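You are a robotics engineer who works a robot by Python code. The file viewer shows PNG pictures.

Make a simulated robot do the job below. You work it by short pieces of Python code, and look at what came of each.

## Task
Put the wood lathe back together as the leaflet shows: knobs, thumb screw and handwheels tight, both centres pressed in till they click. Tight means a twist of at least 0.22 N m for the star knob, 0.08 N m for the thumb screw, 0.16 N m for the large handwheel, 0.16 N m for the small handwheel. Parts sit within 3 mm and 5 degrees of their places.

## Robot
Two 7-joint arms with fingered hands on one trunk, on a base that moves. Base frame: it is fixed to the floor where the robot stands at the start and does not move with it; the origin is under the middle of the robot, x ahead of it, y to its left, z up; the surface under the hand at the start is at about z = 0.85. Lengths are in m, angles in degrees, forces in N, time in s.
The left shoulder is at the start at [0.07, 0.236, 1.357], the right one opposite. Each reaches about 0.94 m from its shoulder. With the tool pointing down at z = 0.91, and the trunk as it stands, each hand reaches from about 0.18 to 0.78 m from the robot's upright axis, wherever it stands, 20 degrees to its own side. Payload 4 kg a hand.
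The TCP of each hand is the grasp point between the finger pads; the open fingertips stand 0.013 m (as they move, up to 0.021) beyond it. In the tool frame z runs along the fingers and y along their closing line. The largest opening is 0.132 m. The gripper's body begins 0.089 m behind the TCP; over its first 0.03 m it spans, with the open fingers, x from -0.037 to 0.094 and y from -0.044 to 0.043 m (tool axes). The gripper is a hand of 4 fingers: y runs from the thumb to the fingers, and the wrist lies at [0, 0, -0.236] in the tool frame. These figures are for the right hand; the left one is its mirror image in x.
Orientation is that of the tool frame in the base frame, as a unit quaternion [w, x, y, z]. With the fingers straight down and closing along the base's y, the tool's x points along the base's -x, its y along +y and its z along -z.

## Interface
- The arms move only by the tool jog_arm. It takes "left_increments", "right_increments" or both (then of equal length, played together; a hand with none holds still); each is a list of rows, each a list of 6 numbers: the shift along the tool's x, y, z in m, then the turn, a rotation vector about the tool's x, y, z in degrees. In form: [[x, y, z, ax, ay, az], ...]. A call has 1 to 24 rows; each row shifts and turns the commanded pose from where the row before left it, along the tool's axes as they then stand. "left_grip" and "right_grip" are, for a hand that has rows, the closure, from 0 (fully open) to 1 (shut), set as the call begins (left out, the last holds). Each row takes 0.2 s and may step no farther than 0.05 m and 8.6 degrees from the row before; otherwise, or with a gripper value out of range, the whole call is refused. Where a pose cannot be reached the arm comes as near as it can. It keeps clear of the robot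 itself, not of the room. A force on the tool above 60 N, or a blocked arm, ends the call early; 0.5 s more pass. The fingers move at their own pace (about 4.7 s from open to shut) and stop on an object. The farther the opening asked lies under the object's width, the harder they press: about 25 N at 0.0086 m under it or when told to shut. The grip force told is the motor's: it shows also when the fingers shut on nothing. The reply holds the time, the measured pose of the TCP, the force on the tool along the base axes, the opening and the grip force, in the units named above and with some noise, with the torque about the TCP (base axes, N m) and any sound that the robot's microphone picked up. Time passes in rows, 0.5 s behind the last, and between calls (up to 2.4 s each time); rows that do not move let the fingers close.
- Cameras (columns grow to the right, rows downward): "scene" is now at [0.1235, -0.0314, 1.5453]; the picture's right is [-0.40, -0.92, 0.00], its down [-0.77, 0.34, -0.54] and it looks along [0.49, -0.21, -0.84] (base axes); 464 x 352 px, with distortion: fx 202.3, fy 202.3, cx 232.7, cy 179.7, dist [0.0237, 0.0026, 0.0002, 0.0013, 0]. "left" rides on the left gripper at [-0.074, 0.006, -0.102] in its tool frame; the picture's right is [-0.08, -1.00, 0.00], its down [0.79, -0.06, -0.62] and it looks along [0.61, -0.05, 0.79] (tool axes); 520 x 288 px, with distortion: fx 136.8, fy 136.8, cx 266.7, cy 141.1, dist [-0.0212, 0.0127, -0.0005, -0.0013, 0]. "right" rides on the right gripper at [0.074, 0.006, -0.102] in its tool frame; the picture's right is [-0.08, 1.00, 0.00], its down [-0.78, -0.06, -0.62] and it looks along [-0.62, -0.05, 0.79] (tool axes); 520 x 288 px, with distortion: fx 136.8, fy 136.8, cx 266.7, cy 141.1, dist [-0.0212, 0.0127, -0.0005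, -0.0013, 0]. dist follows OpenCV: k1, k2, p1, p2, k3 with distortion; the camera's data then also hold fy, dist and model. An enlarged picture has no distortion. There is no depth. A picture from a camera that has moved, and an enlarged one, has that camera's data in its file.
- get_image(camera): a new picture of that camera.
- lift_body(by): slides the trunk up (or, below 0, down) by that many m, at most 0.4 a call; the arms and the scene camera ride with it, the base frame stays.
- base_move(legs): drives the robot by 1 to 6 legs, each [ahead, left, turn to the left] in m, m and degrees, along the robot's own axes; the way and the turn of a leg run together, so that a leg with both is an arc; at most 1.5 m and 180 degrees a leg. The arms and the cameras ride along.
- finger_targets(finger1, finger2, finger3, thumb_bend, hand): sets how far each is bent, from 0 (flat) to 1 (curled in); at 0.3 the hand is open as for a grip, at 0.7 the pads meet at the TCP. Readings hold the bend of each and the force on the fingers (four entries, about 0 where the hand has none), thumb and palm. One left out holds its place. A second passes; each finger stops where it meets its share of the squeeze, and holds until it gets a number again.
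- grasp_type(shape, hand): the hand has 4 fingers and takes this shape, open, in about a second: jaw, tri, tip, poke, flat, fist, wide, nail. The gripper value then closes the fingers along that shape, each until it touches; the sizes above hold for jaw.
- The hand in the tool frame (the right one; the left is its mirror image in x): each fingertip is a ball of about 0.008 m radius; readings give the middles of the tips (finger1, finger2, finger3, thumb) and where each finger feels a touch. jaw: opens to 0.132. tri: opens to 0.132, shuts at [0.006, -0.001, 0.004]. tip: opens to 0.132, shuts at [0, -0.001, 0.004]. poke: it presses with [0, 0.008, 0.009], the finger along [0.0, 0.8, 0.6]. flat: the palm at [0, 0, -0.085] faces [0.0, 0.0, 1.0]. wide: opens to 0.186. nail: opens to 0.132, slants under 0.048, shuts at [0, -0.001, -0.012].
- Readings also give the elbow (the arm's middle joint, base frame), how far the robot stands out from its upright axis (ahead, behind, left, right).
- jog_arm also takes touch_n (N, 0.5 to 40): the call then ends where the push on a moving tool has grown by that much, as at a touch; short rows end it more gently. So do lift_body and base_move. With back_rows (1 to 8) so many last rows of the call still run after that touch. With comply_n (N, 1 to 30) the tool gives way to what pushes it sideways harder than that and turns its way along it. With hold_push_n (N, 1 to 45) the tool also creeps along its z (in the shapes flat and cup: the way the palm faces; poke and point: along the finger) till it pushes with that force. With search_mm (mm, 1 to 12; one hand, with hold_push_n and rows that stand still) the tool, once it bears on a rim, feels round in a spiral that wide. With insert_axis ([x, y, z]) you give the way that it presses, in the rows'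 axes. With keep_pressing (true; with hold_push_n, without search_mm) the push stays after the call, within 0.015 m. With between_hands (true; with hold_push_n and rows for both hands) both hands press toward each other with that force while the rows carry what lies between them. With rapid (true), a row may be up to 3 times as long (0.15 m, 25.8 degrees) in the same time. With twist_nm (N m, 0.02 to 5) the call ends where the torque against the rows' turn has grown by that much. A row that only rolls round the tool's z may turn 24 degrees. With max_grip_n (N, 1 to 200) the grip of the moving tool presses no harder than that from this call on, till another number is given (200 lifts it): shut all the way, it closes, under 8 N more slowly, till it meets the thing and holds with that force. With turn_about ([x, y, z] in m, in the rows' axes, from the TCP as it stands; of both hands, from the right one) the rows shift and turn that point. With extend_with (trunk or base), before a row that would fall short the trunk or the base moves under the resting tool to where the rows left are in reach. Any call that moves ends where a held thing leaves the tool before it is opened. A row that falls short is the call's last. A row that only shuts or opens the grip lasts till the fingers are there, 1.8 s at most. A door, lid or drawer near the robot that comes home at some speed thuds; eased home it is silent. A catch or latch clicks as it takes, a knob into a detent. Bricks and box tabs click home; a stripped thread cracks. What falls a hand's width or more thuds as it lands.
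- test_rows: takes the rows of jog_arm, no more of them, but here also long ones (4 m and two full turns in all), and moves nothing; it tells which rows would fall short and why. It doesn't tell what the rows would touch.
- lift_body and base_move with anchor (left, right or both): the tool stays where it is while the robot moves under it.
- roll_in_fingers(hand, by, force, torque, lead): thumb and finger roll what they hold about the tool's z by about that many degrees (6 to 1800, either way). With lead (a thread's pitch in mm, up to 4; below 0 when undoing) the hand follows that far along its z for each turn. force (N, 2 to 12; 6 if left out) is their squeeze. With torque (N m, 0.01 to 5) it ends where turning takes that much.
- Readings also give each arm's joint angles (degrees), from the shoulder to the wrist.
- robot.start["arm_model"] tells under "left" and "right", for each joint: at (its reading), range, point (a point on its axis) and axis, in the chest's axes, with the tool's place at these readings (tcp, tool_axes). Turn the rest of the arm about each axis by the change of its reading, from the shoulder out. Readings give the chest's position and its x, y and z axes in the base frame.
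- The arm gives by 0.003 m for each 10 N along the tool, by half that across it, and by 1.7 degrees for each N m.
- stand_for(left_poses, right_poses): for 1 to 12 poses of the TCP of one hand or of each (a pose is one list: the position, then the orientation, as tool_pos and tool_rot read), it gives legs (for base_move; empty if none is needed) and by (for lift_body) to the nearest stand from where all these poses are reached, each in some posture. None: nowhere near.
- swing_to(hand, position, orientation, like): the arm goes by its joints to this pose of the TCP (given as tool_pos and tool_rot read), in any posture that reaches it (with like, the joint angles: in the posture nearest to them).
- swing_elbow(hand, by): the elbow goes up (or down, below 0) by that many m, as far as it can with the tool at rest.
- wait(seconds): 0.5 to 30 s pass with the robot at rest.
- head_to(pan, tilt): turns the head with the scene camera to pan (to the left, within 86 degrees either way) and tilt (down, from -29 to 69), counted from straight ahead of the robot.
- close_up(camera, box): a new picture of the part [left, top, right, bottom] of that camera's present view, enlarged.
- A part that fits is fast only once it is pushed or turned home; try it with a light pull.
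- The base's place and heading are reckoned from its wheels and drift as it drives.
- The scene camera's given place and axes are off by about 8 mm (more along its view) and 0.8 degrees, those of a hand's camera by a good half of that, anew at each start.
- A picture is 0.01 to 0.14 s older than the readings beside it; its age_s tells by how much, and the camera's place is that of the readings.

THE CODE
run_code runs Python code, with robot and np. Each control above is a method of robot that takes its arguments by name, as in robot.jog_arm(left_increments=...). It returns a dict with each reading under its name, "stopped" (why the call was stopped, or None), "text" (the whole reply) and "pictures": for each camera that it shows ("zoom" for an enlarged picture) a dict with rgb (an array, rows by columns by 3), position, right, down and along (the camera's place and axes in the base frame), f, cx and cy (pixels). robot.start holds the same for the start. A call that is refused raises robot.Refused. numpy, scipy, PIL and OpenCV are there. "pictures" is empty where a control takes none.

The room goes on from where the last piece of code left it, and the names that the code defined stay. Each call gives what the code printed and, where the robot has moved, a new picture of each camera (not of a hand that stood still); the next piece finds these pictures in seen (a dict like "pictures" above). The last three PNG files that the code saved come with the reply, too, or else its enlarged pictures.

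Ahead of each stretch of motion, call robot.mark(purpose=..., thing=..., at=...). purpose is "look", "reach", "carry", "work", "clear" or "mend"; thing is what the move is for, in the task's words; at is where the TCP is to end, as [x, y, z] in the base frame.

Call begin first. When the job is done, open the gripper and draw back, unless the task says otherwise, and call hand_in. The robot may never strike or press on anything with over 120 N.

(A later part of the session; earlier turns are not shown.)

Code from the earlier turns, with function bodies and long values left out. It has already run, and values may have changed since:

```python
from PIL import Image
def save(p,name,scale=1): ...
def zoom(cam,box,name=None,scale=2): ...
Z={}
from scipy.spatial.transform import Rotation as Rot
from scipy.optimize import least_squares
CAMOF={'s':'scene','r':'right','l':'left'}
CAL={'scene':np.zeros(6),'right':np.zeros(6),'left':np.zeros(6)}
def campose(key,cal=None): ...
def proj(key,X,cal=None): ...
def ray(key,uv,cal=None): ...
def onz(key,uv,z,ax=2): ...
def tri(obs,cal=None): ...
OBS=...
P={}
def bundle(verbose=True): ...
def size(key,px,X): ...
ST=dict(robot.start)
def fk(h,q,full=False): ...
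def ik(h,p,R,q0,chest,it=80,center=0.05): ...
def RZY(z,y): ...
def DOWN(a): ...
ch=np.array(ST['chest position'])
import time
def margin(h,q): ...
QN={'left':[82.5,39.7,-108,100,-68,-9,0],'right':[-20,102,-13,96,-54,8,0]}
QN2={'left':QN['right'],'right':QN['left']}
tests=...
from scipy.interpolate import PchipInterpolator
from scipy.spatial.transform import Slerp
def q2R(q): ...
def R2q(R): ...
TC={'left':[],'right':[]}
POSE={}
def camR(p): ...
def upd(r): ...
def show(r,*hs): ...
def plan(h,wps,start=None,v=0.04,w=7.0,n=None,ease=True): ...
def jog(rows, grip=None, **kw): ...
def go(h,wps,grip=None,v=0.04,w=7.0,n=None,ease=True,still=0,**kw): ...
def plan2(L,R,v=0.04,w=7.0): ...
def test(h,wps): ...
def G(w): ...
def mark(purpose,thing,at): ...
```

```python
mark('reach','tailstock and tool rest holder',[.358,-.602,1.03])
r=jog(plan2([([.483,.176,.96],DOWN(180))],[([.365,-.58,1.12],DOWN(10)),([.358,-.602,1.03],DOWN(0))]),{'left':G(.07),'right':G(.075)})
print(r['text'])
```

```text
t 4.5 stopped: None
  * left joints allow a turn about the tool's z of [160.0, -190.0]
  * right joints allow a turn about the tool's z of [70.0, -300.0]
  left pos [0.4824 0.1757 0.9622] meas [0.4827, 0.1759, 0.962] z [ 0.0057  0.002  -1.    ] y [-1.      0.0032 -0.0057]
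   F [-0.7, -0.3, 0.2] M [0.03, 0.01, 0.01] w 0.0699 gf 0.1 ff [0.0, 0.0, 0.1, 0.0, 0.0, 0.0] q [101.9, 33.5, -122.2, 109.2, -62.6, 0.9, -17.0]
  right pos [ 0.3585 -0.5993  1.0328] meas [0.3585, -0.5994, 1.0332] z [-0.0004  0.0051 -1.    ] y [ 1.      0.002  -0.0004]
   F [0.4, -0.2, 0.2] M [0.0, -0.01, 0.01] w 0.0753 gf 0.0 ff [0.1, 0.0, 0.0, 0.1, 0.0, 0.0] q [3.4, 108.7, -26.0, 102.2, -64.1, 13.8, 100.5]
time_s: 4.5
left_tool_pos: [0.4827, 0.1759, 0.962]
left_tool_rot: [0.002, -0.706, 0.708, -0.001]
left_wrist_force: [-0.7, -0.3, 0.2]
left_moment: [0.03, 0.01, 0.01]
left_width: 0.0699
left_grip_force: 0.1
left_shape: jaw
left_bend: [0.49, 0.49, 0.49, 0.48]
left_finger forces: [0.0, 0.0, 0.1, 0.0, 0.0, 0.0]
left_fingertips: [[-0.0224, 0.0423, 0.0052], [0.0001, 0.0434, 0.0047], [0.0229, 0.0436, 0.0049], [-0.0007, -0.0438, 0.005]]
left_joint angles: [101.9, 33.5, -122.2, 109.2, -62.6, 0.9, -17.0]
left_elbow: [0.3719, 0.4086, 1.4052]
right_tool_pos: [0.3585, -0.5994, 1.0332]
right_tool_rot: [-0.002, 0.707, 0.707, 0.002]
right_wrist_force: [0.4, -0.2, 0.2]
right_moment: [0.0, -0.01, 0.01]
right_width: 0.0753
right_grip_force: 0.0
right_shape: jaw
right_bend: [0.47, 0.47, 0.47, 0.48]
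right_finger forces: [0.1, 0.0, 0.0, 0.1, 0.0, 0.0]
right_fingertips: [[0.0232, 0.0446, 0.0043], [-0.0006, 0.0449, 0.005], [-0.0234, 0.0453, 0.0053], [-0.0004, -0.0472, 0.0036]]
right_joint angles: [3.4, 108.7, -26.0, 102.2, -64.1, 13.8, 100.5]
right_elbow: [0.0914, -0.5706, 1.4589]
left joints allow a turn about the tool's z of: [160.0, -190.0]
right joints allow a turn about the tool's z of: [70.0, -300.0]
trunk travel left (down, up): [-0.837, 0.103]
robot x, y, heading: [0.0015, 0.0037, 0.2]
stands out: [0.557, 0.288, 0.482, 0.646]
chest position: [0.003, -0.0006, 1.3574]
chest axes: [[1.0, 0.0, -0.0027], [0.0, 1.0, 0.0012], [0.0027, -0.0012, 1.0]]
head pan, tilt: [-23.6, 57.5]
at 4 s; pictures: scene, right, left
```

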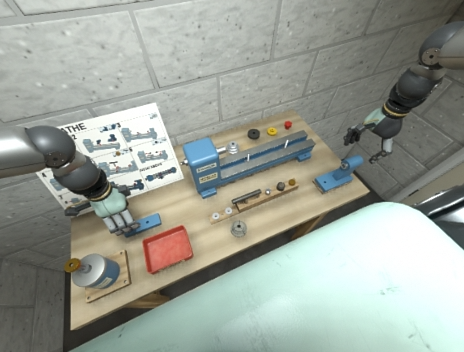

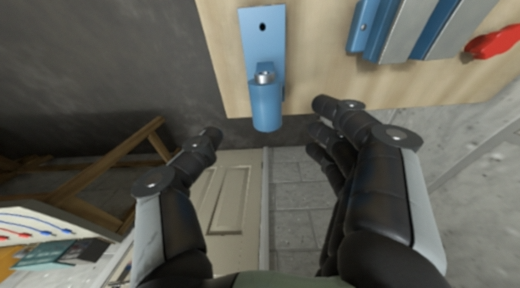

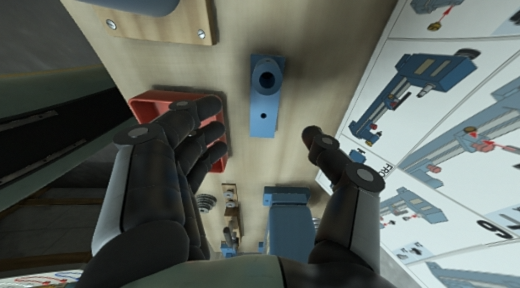

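```python
def now():
    upd({}); 
now(); print(POSE['left'][0],POSE['right'][0],POSE['left'][1][:,2],POSE['right'][1][:,2])
Z['r2_tail']=zoom('right',[180,0,350,95],'a.png')
Z['l2_banjo']=zoom('left',[185,48,350,140],'b.png')
Z['s2_leaf']=zoom('scene',[95,100,185,168],'c.png')
print(Z['s2_leaf']['position'],Z['s2_leaf']['along'])
```

```text
[0.4824 0.1757 0.9622] [ 0.3585 -0.5993  1.0328] [ 0.0057  0.002  -1.    ] [-0.0004  0.0051 -1.    ]
[ 0.123  -0.0319  1.5463] [ 0.4908 -0.2143 -0.8445]
at 4 s; pictures: a.png, b.png, c.png
```

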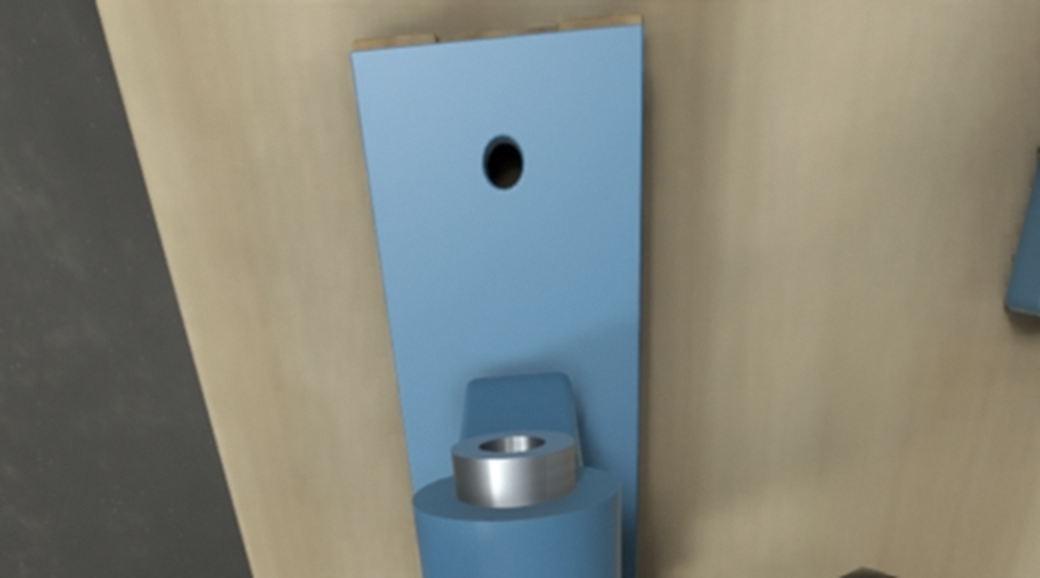

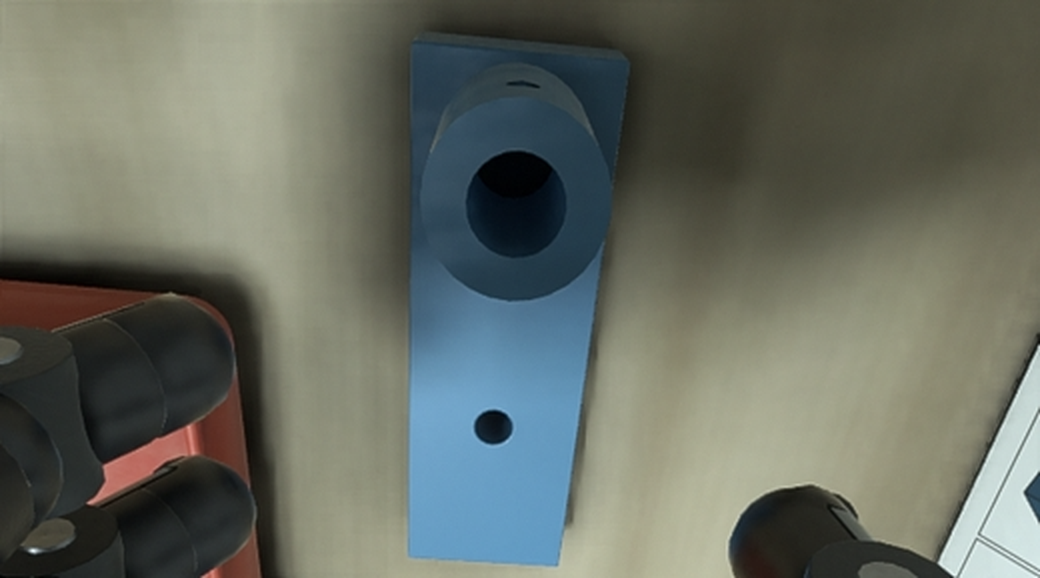

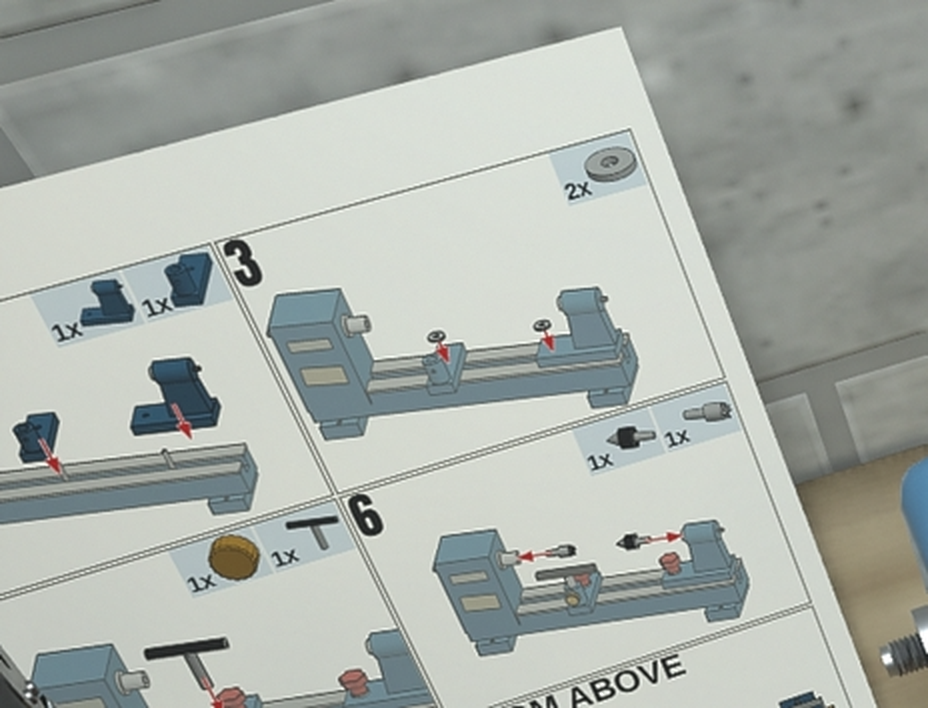

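```python
Z['r2_bed']=zoom('right',[335,0,485,83],'a.png')
Z['l2_rack']=zoom('left',[190,178,320,250],'b.png')
Z['l2_motor']=zoom('left',[95,0,225,72],'c.png')
```

```text
at 4 s; pictures: a.png, b.png, c.png
```

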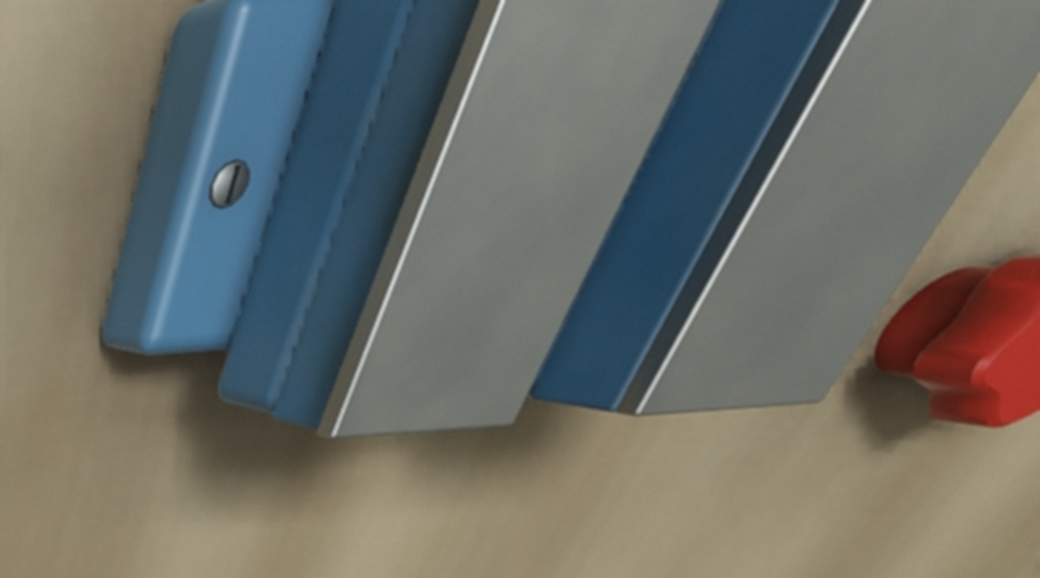

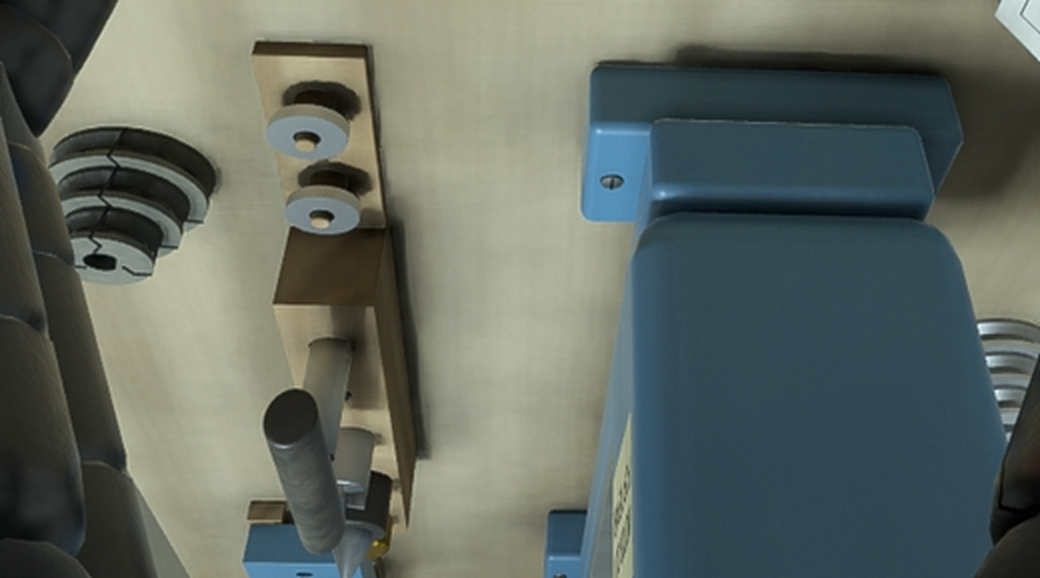

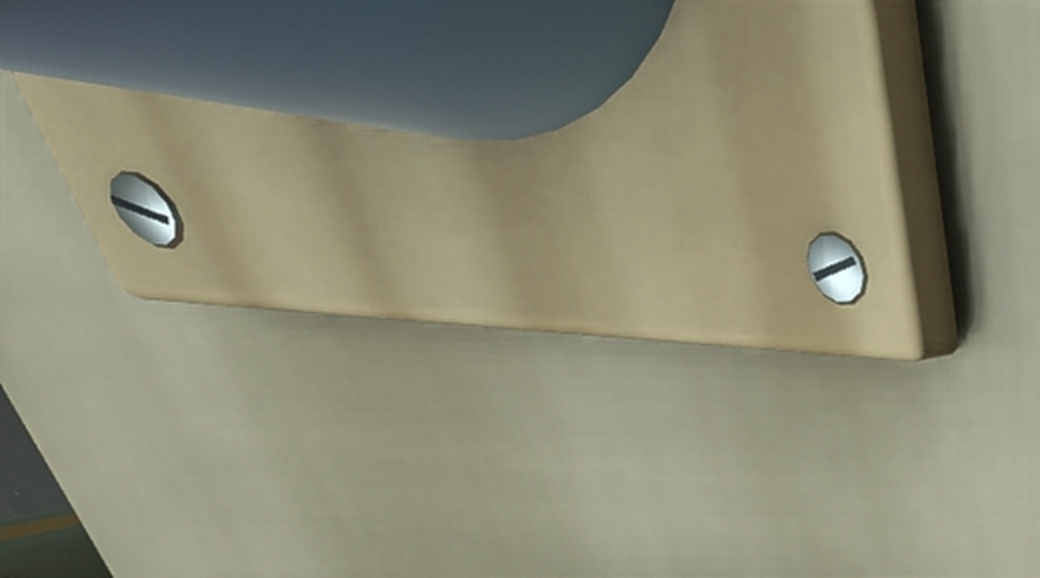

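```python
def add(key,**kw):
    for n,uv in kw.items(): OBS.setdefault(n,{})[key]=uv
add('r2_tail',tailhole=(503,162),tailNL=(351,52),tailFL=(642,24),tailbore=(512,444))
add('l2_banjo',bhole=(493,427),bpost=(516,204),bNR=(409,556),bFR=(558,565),bNL=(412,42),bFL=(630,60))
add('l_banjo',bFL=(229,143))
add('r2_bed',footR=(230,183),bedNN=(334,436),bedNF=(514,423),bedFN=(637,414),bedFF=(822,400))
add('l2_rack',peg1=(306,144),peg2=(321,220),footL=(611,182),cracked=(99,262),rackLN=(252,54),rackLF=(368,58))
add('l2_motor',mscN=(146,209),mscF=(837,268)); add('s_motor',mscN=(804,450),mscF=(754,104))
SAME=[(2,['bedNN','bedNF','bedFN','bedFF']),(2,['stud1','stud2']),(2,['footL','footR']),(2,['bhole','bNR','bFR','bNL','bFL']),(2,['tailhole','tailNL','tailFL']),(2,['peg1','peg2']),(2,['rackLN','rackLF']),(2,['rackRN','rackRF']),(2,['mscN','mscF'])]
VIEW={}; STAND={0:np.zeros(3)}; CUR=[0]
for p in Z.values(): p['stand']=0
def zoom(cam,box,name=None,scale=2):
    r=robot.close_up(camera=cam,box=[int(b) for b in box]); p=r['pictures']['zoom']; p['stand']=CUR[0]
    if name: save(p,name,scale)
    return p
C0=np.array([.55,-.3,0])
def standT(s):
    R=Rot.from_rotvec([0,0,s[2]]).as_matrix(); return R,C0-R@C0+[s[0],s[1],0]
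def campose(key,cal=None):
    p=Z[key]; cal=cal or {**CAL,**VIEW,**STAND}
    c=cal[CAMOF[key[0]]]+cal.get(key.split('_')[0],0)
    if 'R' not in p: p['R']=camR(p)
    R=p['R']; Rs,ts=standT(cal[p['stand']])
    return Rs@(np.array(p['position'])+R@c[:3])+ts, Rs@R@Rot.from_rotvec(c[3:]).as_matrix()
PRI={}
def bundle(verbose=True,only=None):
    names=[n for n in OBS if len({k.split('_')[0] for k in OBS[n]})>1]; X0=np.array([P[n] if n in P else tri(OBS[n]) for n in names])
    cams=['scene','right','left']
    sig={'scene':np.array([.006,.006,.009]+[np.radians(.6)]*3),'right':np.array([.003,.003,.005]+[np.radians(.4)]*3)}; sig['left']=sig['right']
    keys=sorted({k for n in names for k in OBS[n]}); views=sorted({k.split('_')[0] for k in keys}); stands=[s for s in STAND if s]
    for v in views: sig[v]=np.array([.0004]*3+[np.radians(.06)]*3)
    for s in stands: sig[s]=np.array([.01,.01,.02])
    par=cams+views+stands; cur={**{v:np.zeros(6) for v in views},**CAL,**VIEW,**STAND}
    off=np.r_[0,np.cumsum([len(sig[c]) for c in par])]; N=off[-1]
    idx={k:[i for i,n in enumerate(names) if k in OBS[n]] for k in keys}
    uvs={k:np.array([OBS[names[i]][k] for i in idx[k]],float) for k in keys}
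    def res(x):
        cal={c:x[off[i]:off[i+1]] for i,c in enumerate(par)}; cal[0]=np.zeros(3); X=x[N:].reshape(-1,3)
        r=[cal[c]/sig[c] for c in par]
        for k in keys: r.append(((proj(k,X[idx[k]],cal)-uvs[k])/1.2).ravel())
        for ax,g in SAME:
            v=X[[names.index(n) for n in g if n in names],ax]; r.append((v-v.mean())/.0002)
        for (n,ax),(val,sg) in PRI.items(): r.append([(X[names.index(n),ax]-val)/sg])
        return np.concatenate(r)
    s=least_squares(res,np.concatenate([cur[c] for c in par]+[X0.ravel()]),loss='soft_l1',x_scale=1e-3,max_nfev=25)
    for i,c in enumerate(par):
        v=s.x[off[i]:off[i+1]]
        if c in cams: CAL[c]=v
        elif c in views: VIEW[c]=v
        else: STAND[c]=v; print('stand',c,v[:2]*1000,np.degrees(v[2]));continue
        if verbose or c in cams: print(c,(v[:3]*1000).round(1),np.degrees(v[3:]).round(2))
    for n,X in zip(names,s.x[N:].reshape(-1,3)):
        P[n]=X
        if (verbose and only is None) or (only and n in only): print(n,X,[round(float(np.linalg.norm(proj(k,X)-uv)),1) for k,uv in OBS[n].items()])
t0=time.time();bundle();print(time.time()-t0)
```

```text
scene [-6.6  2.8 -6.2] [0.32 0.19 0.51]
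right [ 0.7 -1.  10.8] [-0.1   0.08 -0.3 ]
left [1.7 0.9 8.3] [ 0.27 -0.1   0.52]
l [ 0.1  0.1 -0.1] [0.01 0.03 0.01]
l2 [-0.1 -0.1  0.1] [-0.01 -0.03 -0.01]
r [ 0.   0.3 -0.1] [-0.01  0.03 -0.02]
r2 [-0.  -0.3  0.2] [ 0.01 -0.02  0.01]
s [-0.  0. -0.] [0. 0. 0.]
peg1 [ 0.4054 -0.0827  0.8686] [0.5, 0.7, 0.8, 0.9]
peg2 [ 0.4053 -0.1324  0.8685] [0.3, 0.3, 0.7]
rscrew [ 0.4052 -0.1077  0.8546] [0.6, 0.5, 0.3]
footL [ 0.5041 -0.0932  0.8733] [0.9, 0.5, 1.1, 0.6]
footR [ 0.5027 -0.5331  0.8733] [0.9, 0.6, 0.4, 0.7]
livetip [ 0.4046 -0.3477  0.9215] [0.7, 0.9, 0.4]
thumbtop [ 0.405  -0.3989  0.8936] [0.9, 3.3, 1.0, 1.3]
tailhole [ 0.3587 -0.5225  0.8758] [1.1, 0.8, 0.5, 0.9]
tailbore [ 0.3585 -0.5656  0.958 ] [0.3, 0.3, 0.8, 0.5]
tailFL [ 0.3905 -0.5019  0.8757] [0.5, 3.6, 1.1, 0.2]
tailNL [ 0.3271 -0.5016  0.8757] [2.4, 1.4, 1.0, 0.1]
bhole [0.4836 0.146  0.8662] [1.2, 0.3, 1.6]
bpost [0.4845 0.2079 0.9069] [0.7, 0.6, 0.3]
bFR [0.5036 0.104  0.8661] [1.1, 0.5, 0.6]
bNR [0.4622 0.1045 0.866 ] [1.1, 0.4, 0.4]
bNL [0.4641 0.2257 0.8661] [2.2, 0.5, 0.9]
stud1 [ 0.5549 -0.2834  0.9558] [0.6, 0.2, 0.5, 0.6]
stud2 [ 0.5543 -0.4564  0.9557] [1.0, 0.9, 0.8]
black [ 0.7166 -0.3969  0.8705] [0.1, 0.1]
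yellow [ 0.7019 -0.488   0.8703] [0.7, 0.6]
red2 [ 0.695  -0.5693  0.8813] [1.8, 1.4]
bedFF [ 0.5982 -0.5733  0.9226] [1.2, 1.1, 1.8, 0.9]
bedFN [ 0.5652 -0.5731  0.9223] [1.4, 2.4, 0.7]
bedNF [ 0.5425 -0.573   0.9225] [2.3, 0.1, 0.7]
bedNN [ 0.5093 -0.5727  0.9224] [1.2, 1.9, 1.0]
pulley [ 0.6868 -0.2765  0.8807] [0.8, 0.8]
cracked [ 0.3328 -0.1399  0.881 ] [0.8, 0.9, 1.3]
rackRF [ 0.4221 -0.4229  0.8809] [2.1, 1.0, 0.7]
rackRN [ 0.3867 -0.4227  0.8809] [0.4, 0.4]
rackLF [ 0.4232 -0.0582  0.8531] [1.6, 1.3, 0.4, 3.7]
rackLN [ 0.3878 -0.0582  0.8531] [1.1, 0.1, 0.7, 0.2]
bFL [0.5056 0.2253 0.866 ] [1.6, 1.8]
mscN [0.3214 0.2417 0.8695] [0.1, 0.2]
mscF [0.4112 0.2415 0.8695] [0.1, 0.2]
2.5699875354766846
at 4 s; pictures: none, as the robot has not moved
```

```python
from PIL import ImageDraw
def W(h):
    Rs,ts=standT(STAND[CUR[0]]); p,R=POSE[h]; return p,R
def overlay(key,name,pts=(),balls=(),lines=()):
    p=Z[key]; im=Image.fromarray(np.asarray(p['rgb']).astype(np.uint8)); im=im.resize((im.width*2,im.height*2),Image.LANCZOS); d=ImageDraw.Draw(im)
    o,R=campose(key)
    for X in pts:
        u,v=proj(key,X); d.line([u-6,v,u+6,v],fill='red'); d.line([u,v-6,u,v+6],fill='red')
    for X,rad in balls:
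        a=np.array(X)-o; D=np.linalg.norm(a); a/=D
        lines=list(lines)+[circ(np.array(X)-a*rad**2/D,a,rad*np.sqrt(1-rad**2/D**2))]
    for L in lines: d.line([tuple(x) for x in proj(key,np.array(L))],fill=(0,255,0))
    im.save(name)
def circ(c,a,rad):
    a=np.array(a,float);a/=np.linalg.norm(a); e1=np.cross(a,[0.3,0.5,0.81]);e1/=np.linalg.norm(e1);e2=np.cross(a,e1);t=np.linspace(0,2*np.pi,60)[:,None]
    return np.array(c)+rad*(np.cos(t)*e1+np.sin(t)*e2)
def tips(h): p,R=POSE[h]; return p+np.array(ST[h+'_fingertips'])@R.T
Z['r2_tips']=zoom('right',[175,75,355,175]); overlay('r2_tips','a.png',balls=[(t,.008) for t in tips('right')])
Z['l2_tips']=zoom('left',[175,75,355,175]); overlay('l2_tips','b.png',balls=[(t,.008) for t in tips('left')])
```

```text
at 4 s; pictures: a.png, b.png
```

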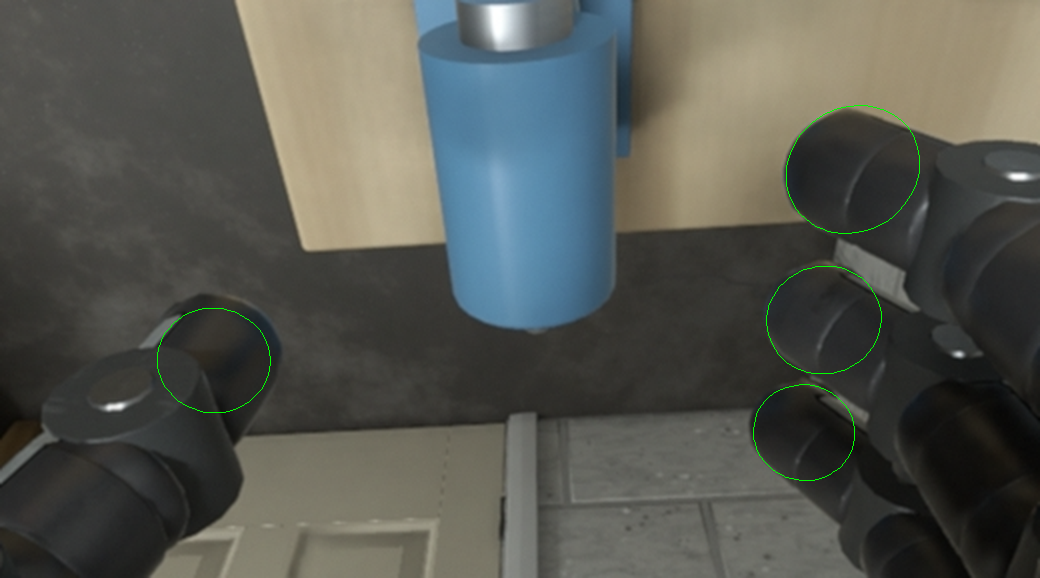

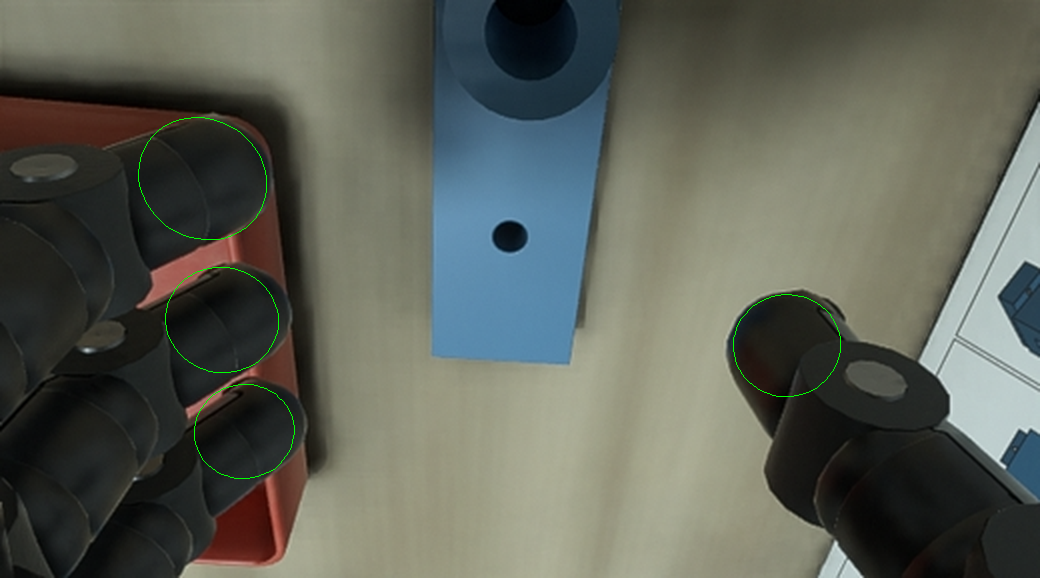

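```python
mark('reach','tailstock',[.3587,-.600,.924])
r=go('right',[([.3587,-.600,.924],DOWN(0))],v=.025)
r=jog({'right':np.zeros((2,6))},{'right':1.0})
print(r['right_fingertips'])
Z['r3_tail']=zoom('right',[170,0,350,100],'a.png')
```

```text
t 6.2 stopped: None
  * right joints allow a turn about the tool's z of [70.0, -310.0]
  right pos [ 0.3591 -0.6017  0.921 ] meas [0.3586, -0.6026, 0.9216] z [ 0.0006 -0.0037 -1.    ] y [1.     0.0016 0.0006]
   F [-0.2, -0.7, 0.3] M [-0.01, -0.02, -0.01] w 0.0753 gf 0.0 ff [0.0, 0.0, 0.1, 0.1, 0.1, 0.1] q [-9.2, 92.5, -16.3, 93.9, -64.1, 0.4, 93.9]
t 9.1 stopped: None
  * left_mean force [-0.03, -0.07, -0.19]
  * right_mean force [0.61, 0.05, 0.23]
  * right_touch [[0.0223, 0.0133, 0.0053], [-0.0003, 0.0131, 0.005], [-0.0237, 0.0135, 0.0052], [-0.0008, -0.0157, 0.003]]
  * right joints allow a turn about the tool's z of [70.0, -310.0]
  right pos [ 0.3593 -0.6022  0.9214] meas [0.3593, -0.6025, 0.9206] z [ 0.003  -0.0048 -1.    ] y [1.    0.002 0.003]
   F [1.9, 0.5, -0.4] M [-0.02, -0.03, 0.01] w 0.0235 gf 24.6 ff [7.9, 7.9, 7.7, 0.1, 21.6, 0.1] q [-9.2, 92.7, -16.5, 94.0, -63.9, 0.5, 94.0]
[[0.0235, 0.0176, 0.0054], [-0.0002, 0.0176, 0.0053], [-0.0228, 0.0179, 0.0047], [0.0004, -0.0218, 0.003]]
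at 9 s; pictures: scene, right, a.png
```

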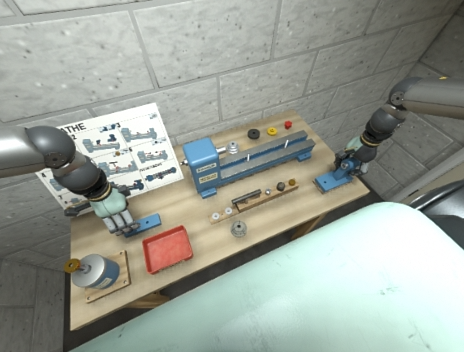

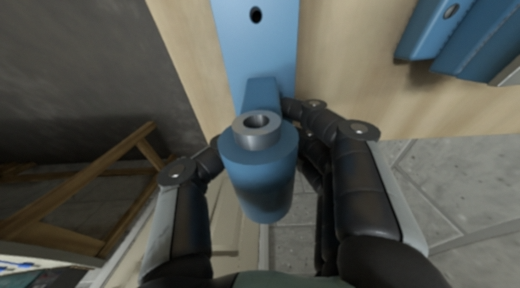

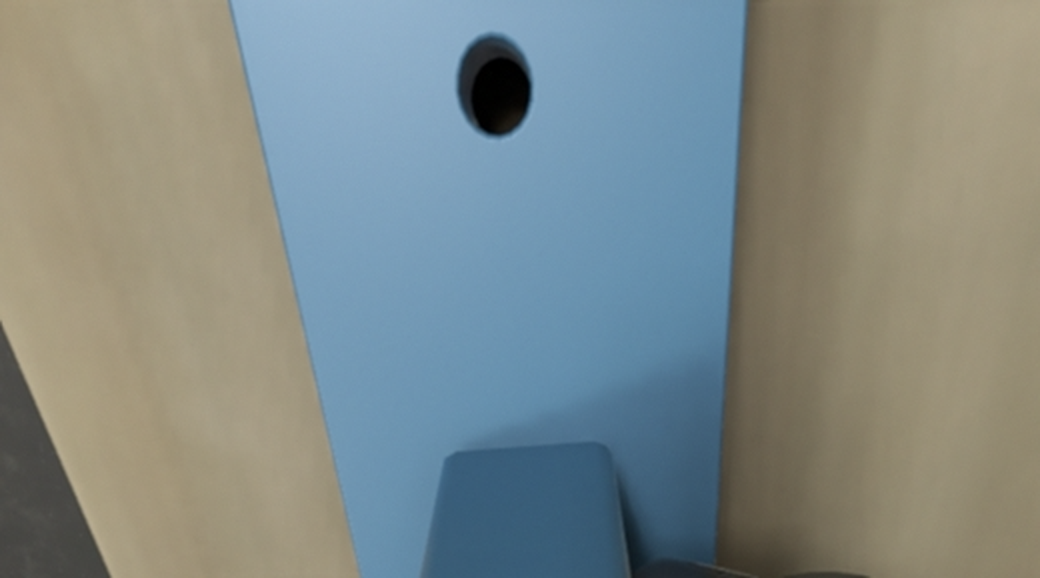

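```python
print(POSE['left'])
add('r3_tail',tailhole=(495,85))
print(onz('r3_tail',(495,85),P['tailhole'][2]))
CMD={h:POSE[h] for h in POSE}
_plan=plan
def plan(h,wps,start=None,**kw): return _plan(h,wps,start=start or CMD[h],**kw)
def jog(rows,grip=None,**kw):
    n=len(next(iter(rows.values()))); k=int(np.ceil(n/24)); cuts=np.linspace(0,n,k+1).round().astype(int)
    for a,b in zip(cuts[:-1],cuts[1:]):
        args={h+'_increments':np.asarray(x,float)[a:b].tolist() for h,x in rows.items()}
        if grip and a==0: args.update({h+'_grip':float(g) for h,g in grip.items()})
        r=robot.jog_arm(**args,**kw)
        if r['stopped']: break
    upd(r)
    for h,x in rows.items():
        if r['stopped'] or any(k in kw for k in ('hold_push_n','comply_n','turn_about')): CMD[h]=POSE[h]
        else:
            p,R=CMD[h]
            for row in np.asarray(x,float): p=p+R@row[:3]; R=R@Rot.from_rotvec(np.radians(row[3:])).as_matrix()
            CMD[h]=(p,R)
    show(r,*rows); return r
def show(r,*hs):
    print('t',r.get('time_s'),'stopped:',r['stopped'])
    known=set(robot.start)
    for k in r:
        if k not in known and not any(k.startswith(o) for o in ('left','right') if o not in hs): print('  *',k,r[k])
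    for h in hs:
        print(' ',h,'pos',POSE[h][0],'cmd-pos',((CMD[h][0]-POSE[h][0])*1000).round(1),'z',POSE[h][1][:,2],'y',POSE[h][1][:,1])
        print('   F',r[h+'_wrist_force'],'M',r[h+'_moment'],'w',r[h+'_width'],'gf',r[h+'_grip_force'],'ff',r[h+'_finger forces'],'q',r[h+'_joint angles'])
def intool(h,X): p,R=POSE[h]; return (np.asarray(X)-p)@R
hole_t=intool('right',onz('r3_tail',(495,85),P['tailhole'][2])); Rg=POSE['right'][1]; print(hole_t)
Z['r3_bore']=zoom('right',[205,95,310,153],'c.png')
tgt=P['stud2']+[0,0,0.016+0.02]-Rg@hole_t
print(tgt)
mark('carry','tailstock',tgt-[0,0,0.053])
p0=POSE['right'][0]
r=go('right',[(p0+[0,0,0.03],None),(p0+[0.03,0.01,0.105],None),(tgt+[-0.06,-0.02,0.008],None),(tgt,None)],v=.025,still=1)
Z['r4_tail']=zoom('right',[170,0,350,100],'a.png')
Z['r4_bore']=zoom('right',[205,95,310,153],'b.png')
```

```text
(array([0.4814, 0.1749, 0.9616]), array([[-0.0037, -1.    ,  0.004 ],
       [-1.    ,  0.0037,  0.0024],
       [-0.0024, -0.004 , -1.    ]]))
[ 0.3582 -0.5226  0.8758]
[ 0.0798 -0.0011  0.0452]
[ 0.5555 -0.536   1.0373]
t 13.0 stopped: None
  * right_touch [[0.0232, 0.0126, 0.0051], [0.0, 0.0115, 0.0038], [-0.0235, 0.0122, 0.0058], [-0.0003, -0.0162, 0.0032]]
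  * right joints allow a turn about the tool's z of [60.0, -300.0]
  right pos [ 0.5541 -0.5365  1.0371] cmd-pos [1.4 0.5 0.1] z [ 0.0019 -0.0094 -1.    ] y [1.     0.0005 0.0019]
   F [0.2, 0.8, -8.3] M [-0.12, -0.02, -0.01] w 0.0236 gf 24.8 ff [7.1, 7.0, 7.9, 0.0, 21.6, 0.0] q [-54.9, 130.5, 22.4, 77.0, -55.5, 29.1, 113.4]
at 13 s; pictures: scene, right, c.png, a.png, b.png
```

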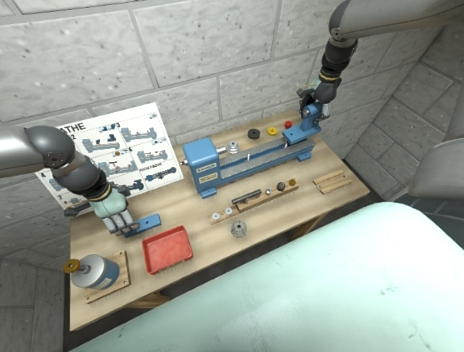

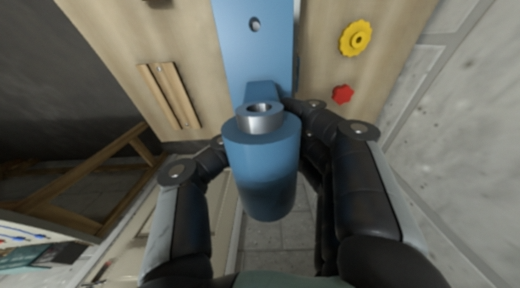

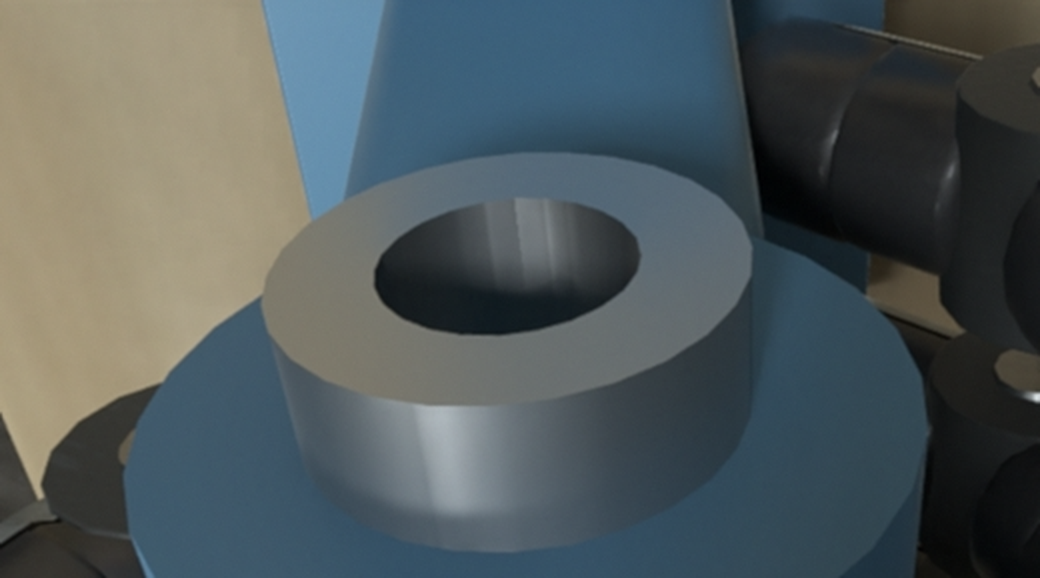

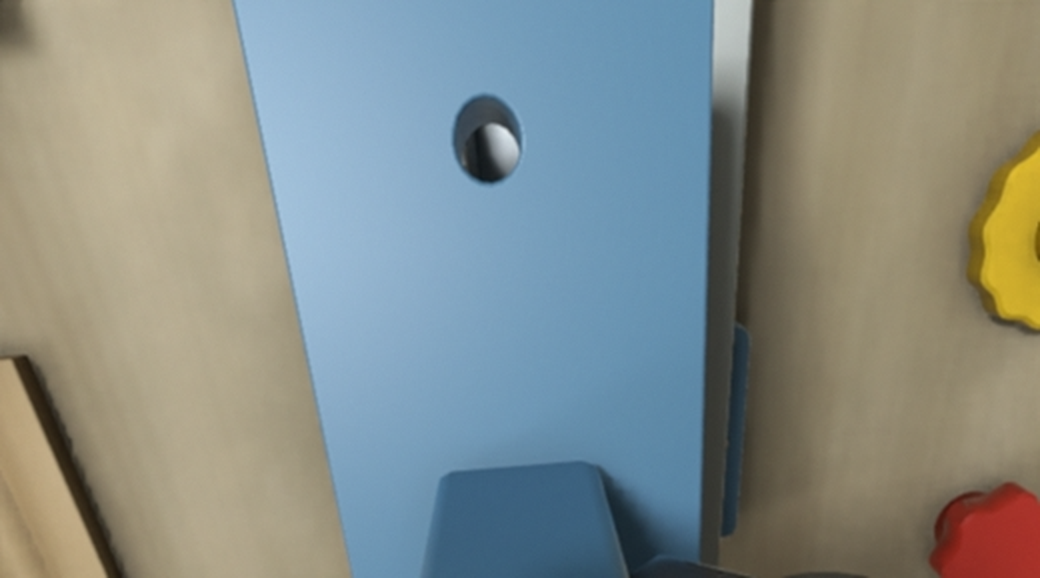

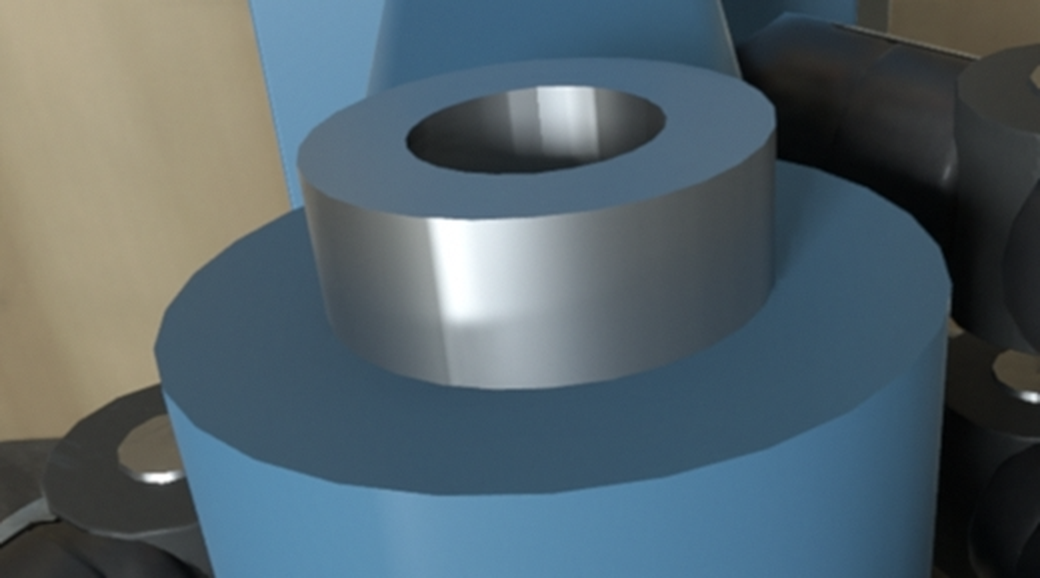

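```python
Z['s4_tail']=zoom('scene',[262,98,339,156],'a.png')
Z['r4_w']=zoom('right',[290,10,460,105],'b.png')
```

```text
at 13 s; pictures: a.png, b.png
```

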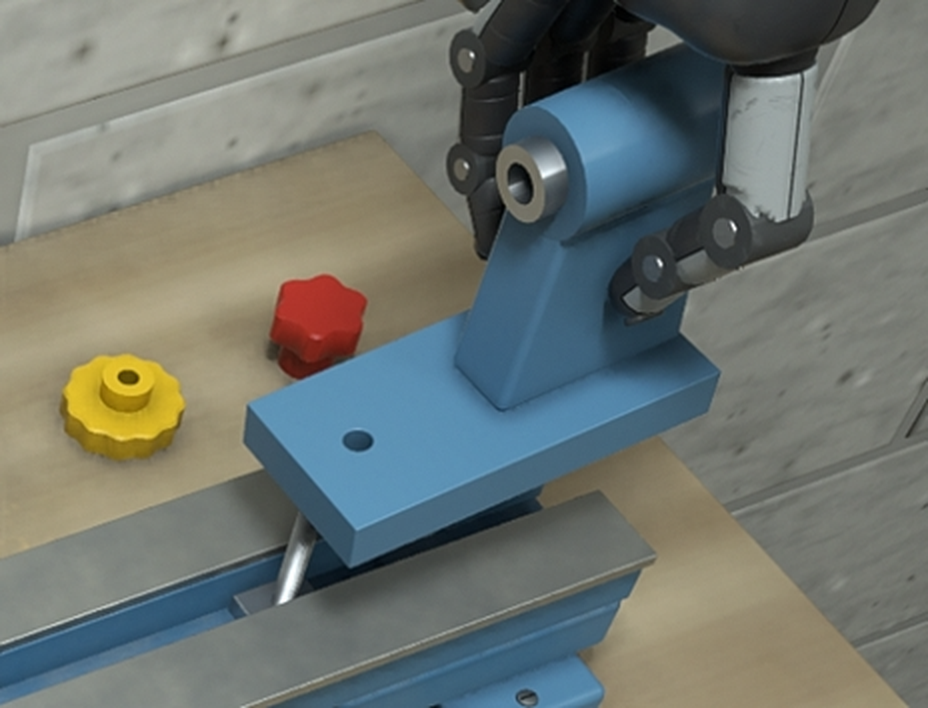

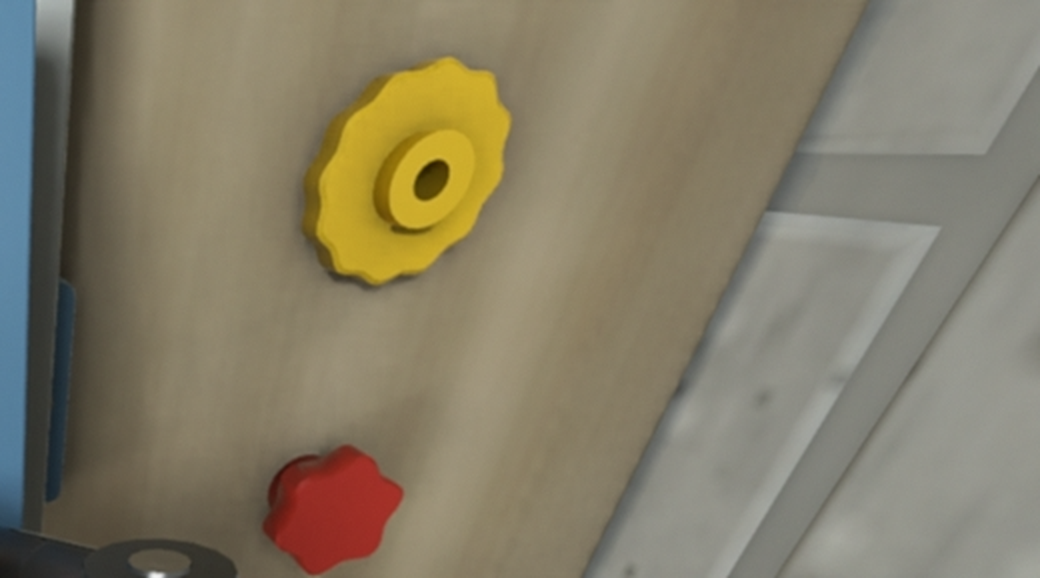

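```python
add('r4_w',yellow=(431,180),red2=(337,511)); add('s4_tail',yellow=(128,377),red2=(322,305),bedNF=(601,490),bedNN=(655,557),footR=(526,697))
add('r3_bore',tailbore=(507,266))
del OBS['tailhole']['r3_tail']; del OBS['tailbore']['r3_bore']
bundle(only=['stud2','yellow','red2','bedNN','bedFF','tailhole','tailbore'],verbose=False)
def fitpose(model,obs,x0,R0=np.eye(3)):
    def res(x):
        R=Rot.from_rotvec(x[3:]).as_matrix()@R0
        return np.concatenate([proj(k,R@model[n]+x[:3])-uv for k,n,uv in obs])
    s=least_squares(res,np.r_[x0,0,0,0],x_scale=1e-3,loss='soft_l1'); print('res',s.fun.round(1)); print('pos',s.x[:3],'rot',np.degrees(s.x[3:]))
    return s.x[:3],Rot.from_rotvec(s.x[3:]).as_matrix()@R0
TM={n:P[n]-P['tailhole'] for n in ['tailhole','tailbore','tailFL','tailNL']}
TM['NR']=onz('s_tail',(649,408),P['tailhole'][2])-P['tailhole']; print(TM)
tp,tR=fitpose(TM,[('s4_tail','tailhole',(358,440)),('s4_tail','tailbore',(519,183)),('s4_tail','tailFL',(248,403)),('s4_tail','tailNL',(356,530)),('s4_tail','NR',(720,371)),('r4_tail','tailhole',(487,139)),('r4_bore','tailbore',(536,128))],P['stud2']+[0,0,.03])
for th in (.016,.018): print(proj('s4_tail',tp+tR@(TM['tailNL']-[0,0,th])),proj('r4_tail',tp+tR@[0,0,-th]))
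print(proj('r4_tail',P['stud2']))
```

```text
scene [-7.3  1.3 -8.3] [0.3  0.21 0.44]
right [0.9 1.3 8.8] [-0.04  0.13 -0.31]
left [1.4 2.2 6.1] [ 0.21 -0.08  0.48]
tailhole [ 0.359  -0.5221  0.8787] [1.2, 0.9, 0.5, 0.8]
tailbore [ 0.3589 -0.5652  0.9608] [0.5, 0.3, 0.8, 0.3]
stud2 [ 0.5546 -0.4559  0.9583] [0.9, 0.9, 0.8]
yellow [ 0.7011 -0.4868  0.8738] [0.2, 1.4, 1.0, 0.6]
red2 [ 0.6931 -0.5658  0.8874] [0.7, 3.3, 1.3, 0.5]
bedFF [ 0.5985 -0.5727  0.9253] [1.1, 0.8, 1.7, 0.7]
bedNN [ 0.5096 -0.572   0.9251] [0.9, 1.8, 1.8, 1.4]
{'tailhole': array([0., 0., 0.]), 'tailbore': array([-0.0001, -0.0431,  0.0821]), 'tailFL': array([ 0.0317,  0.0206, -0.0002]), 'tailNL': array([-0.0316,  0.0208, -0.0001]), 'NR': array([-0.0316, -0.1116,  0.    ])}
res [-0.7  0.6  0.4 -0.3 -0.8  0.6 -0.7 -0.3  0.4 -0.4 -0.1  0.2 -0.   0.1]
pos [ 0.551  -0.4622  0.9859] rot [-6.5349  2.8117 -0.2156]
[349.4208 564.7424] [490.3028 159.5   ]
[348.6957 569.0339] [490.6736 161.731 ]
[515.3914  94.6354]
at 13 s; pictures: none, as the robot has not moved
```

```python
def carry_to(h,cur,want):
    # hand pose that takes an object from pose cur to pose want
    p,R=POSE[h]; D=want[1]@cur[1].T
    return want[0]+D@(p-cur[0]),D@R
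w_=carry_to('right',(tp,tR),(P['stud2']+[0,0,0.016+0.007],np.eye(3))); print(w_)
r=go('right',[w_],v=.006,w=3,still=1)
Z['r5_tail']=zoom('right',[170,0,350,100],'a.png')
Z['r5_bore']=zoom('right',[205,85,310,143],'b.png')
Z['s5_tail']=zoom('scene',[262,98,339,156],'c.png')
```

```text
(array([ 0.5557, -0.5355,  1.0239]), array([[-0.0066,  0.9987,  0.0507],
       [ 0.9945,  0.0012,  0.1045],
       [ 0.1043,  0.0511, -0.9932]]))
t 14.1 stopped: None
  * right_touch [[0.0226, 0.0129, 0.0049], [-0.0002, 0.0121, 0.0052], [-0.0221, 0.0113, 0.0049], [0.0004, -0.016, 0.0033]]
  * right joints allow a turn about the tool's z of [70.0, -310.0]
  right pos [ 0.556  -0.5372  1.0255] cmd-pos [-0.3  1.7 -1.5] z [ 0.0508  0.1038 -0.9933] y [ 0.9987 -0.0039  0.0507]
   F [0.3, -0.2, -10.0] M [-0.13, 0.01, 0.02] w 0.0236 gf 25.3 ff [7.1, 6.9, 7.8, 0.0, 21.8, 0.0] q [-56.2, 126.1, 23.6, 75.5, -51.4, 32.0, 111.4]
at 14 s; pictures: scene, right, a.png, b.png, c.png
```

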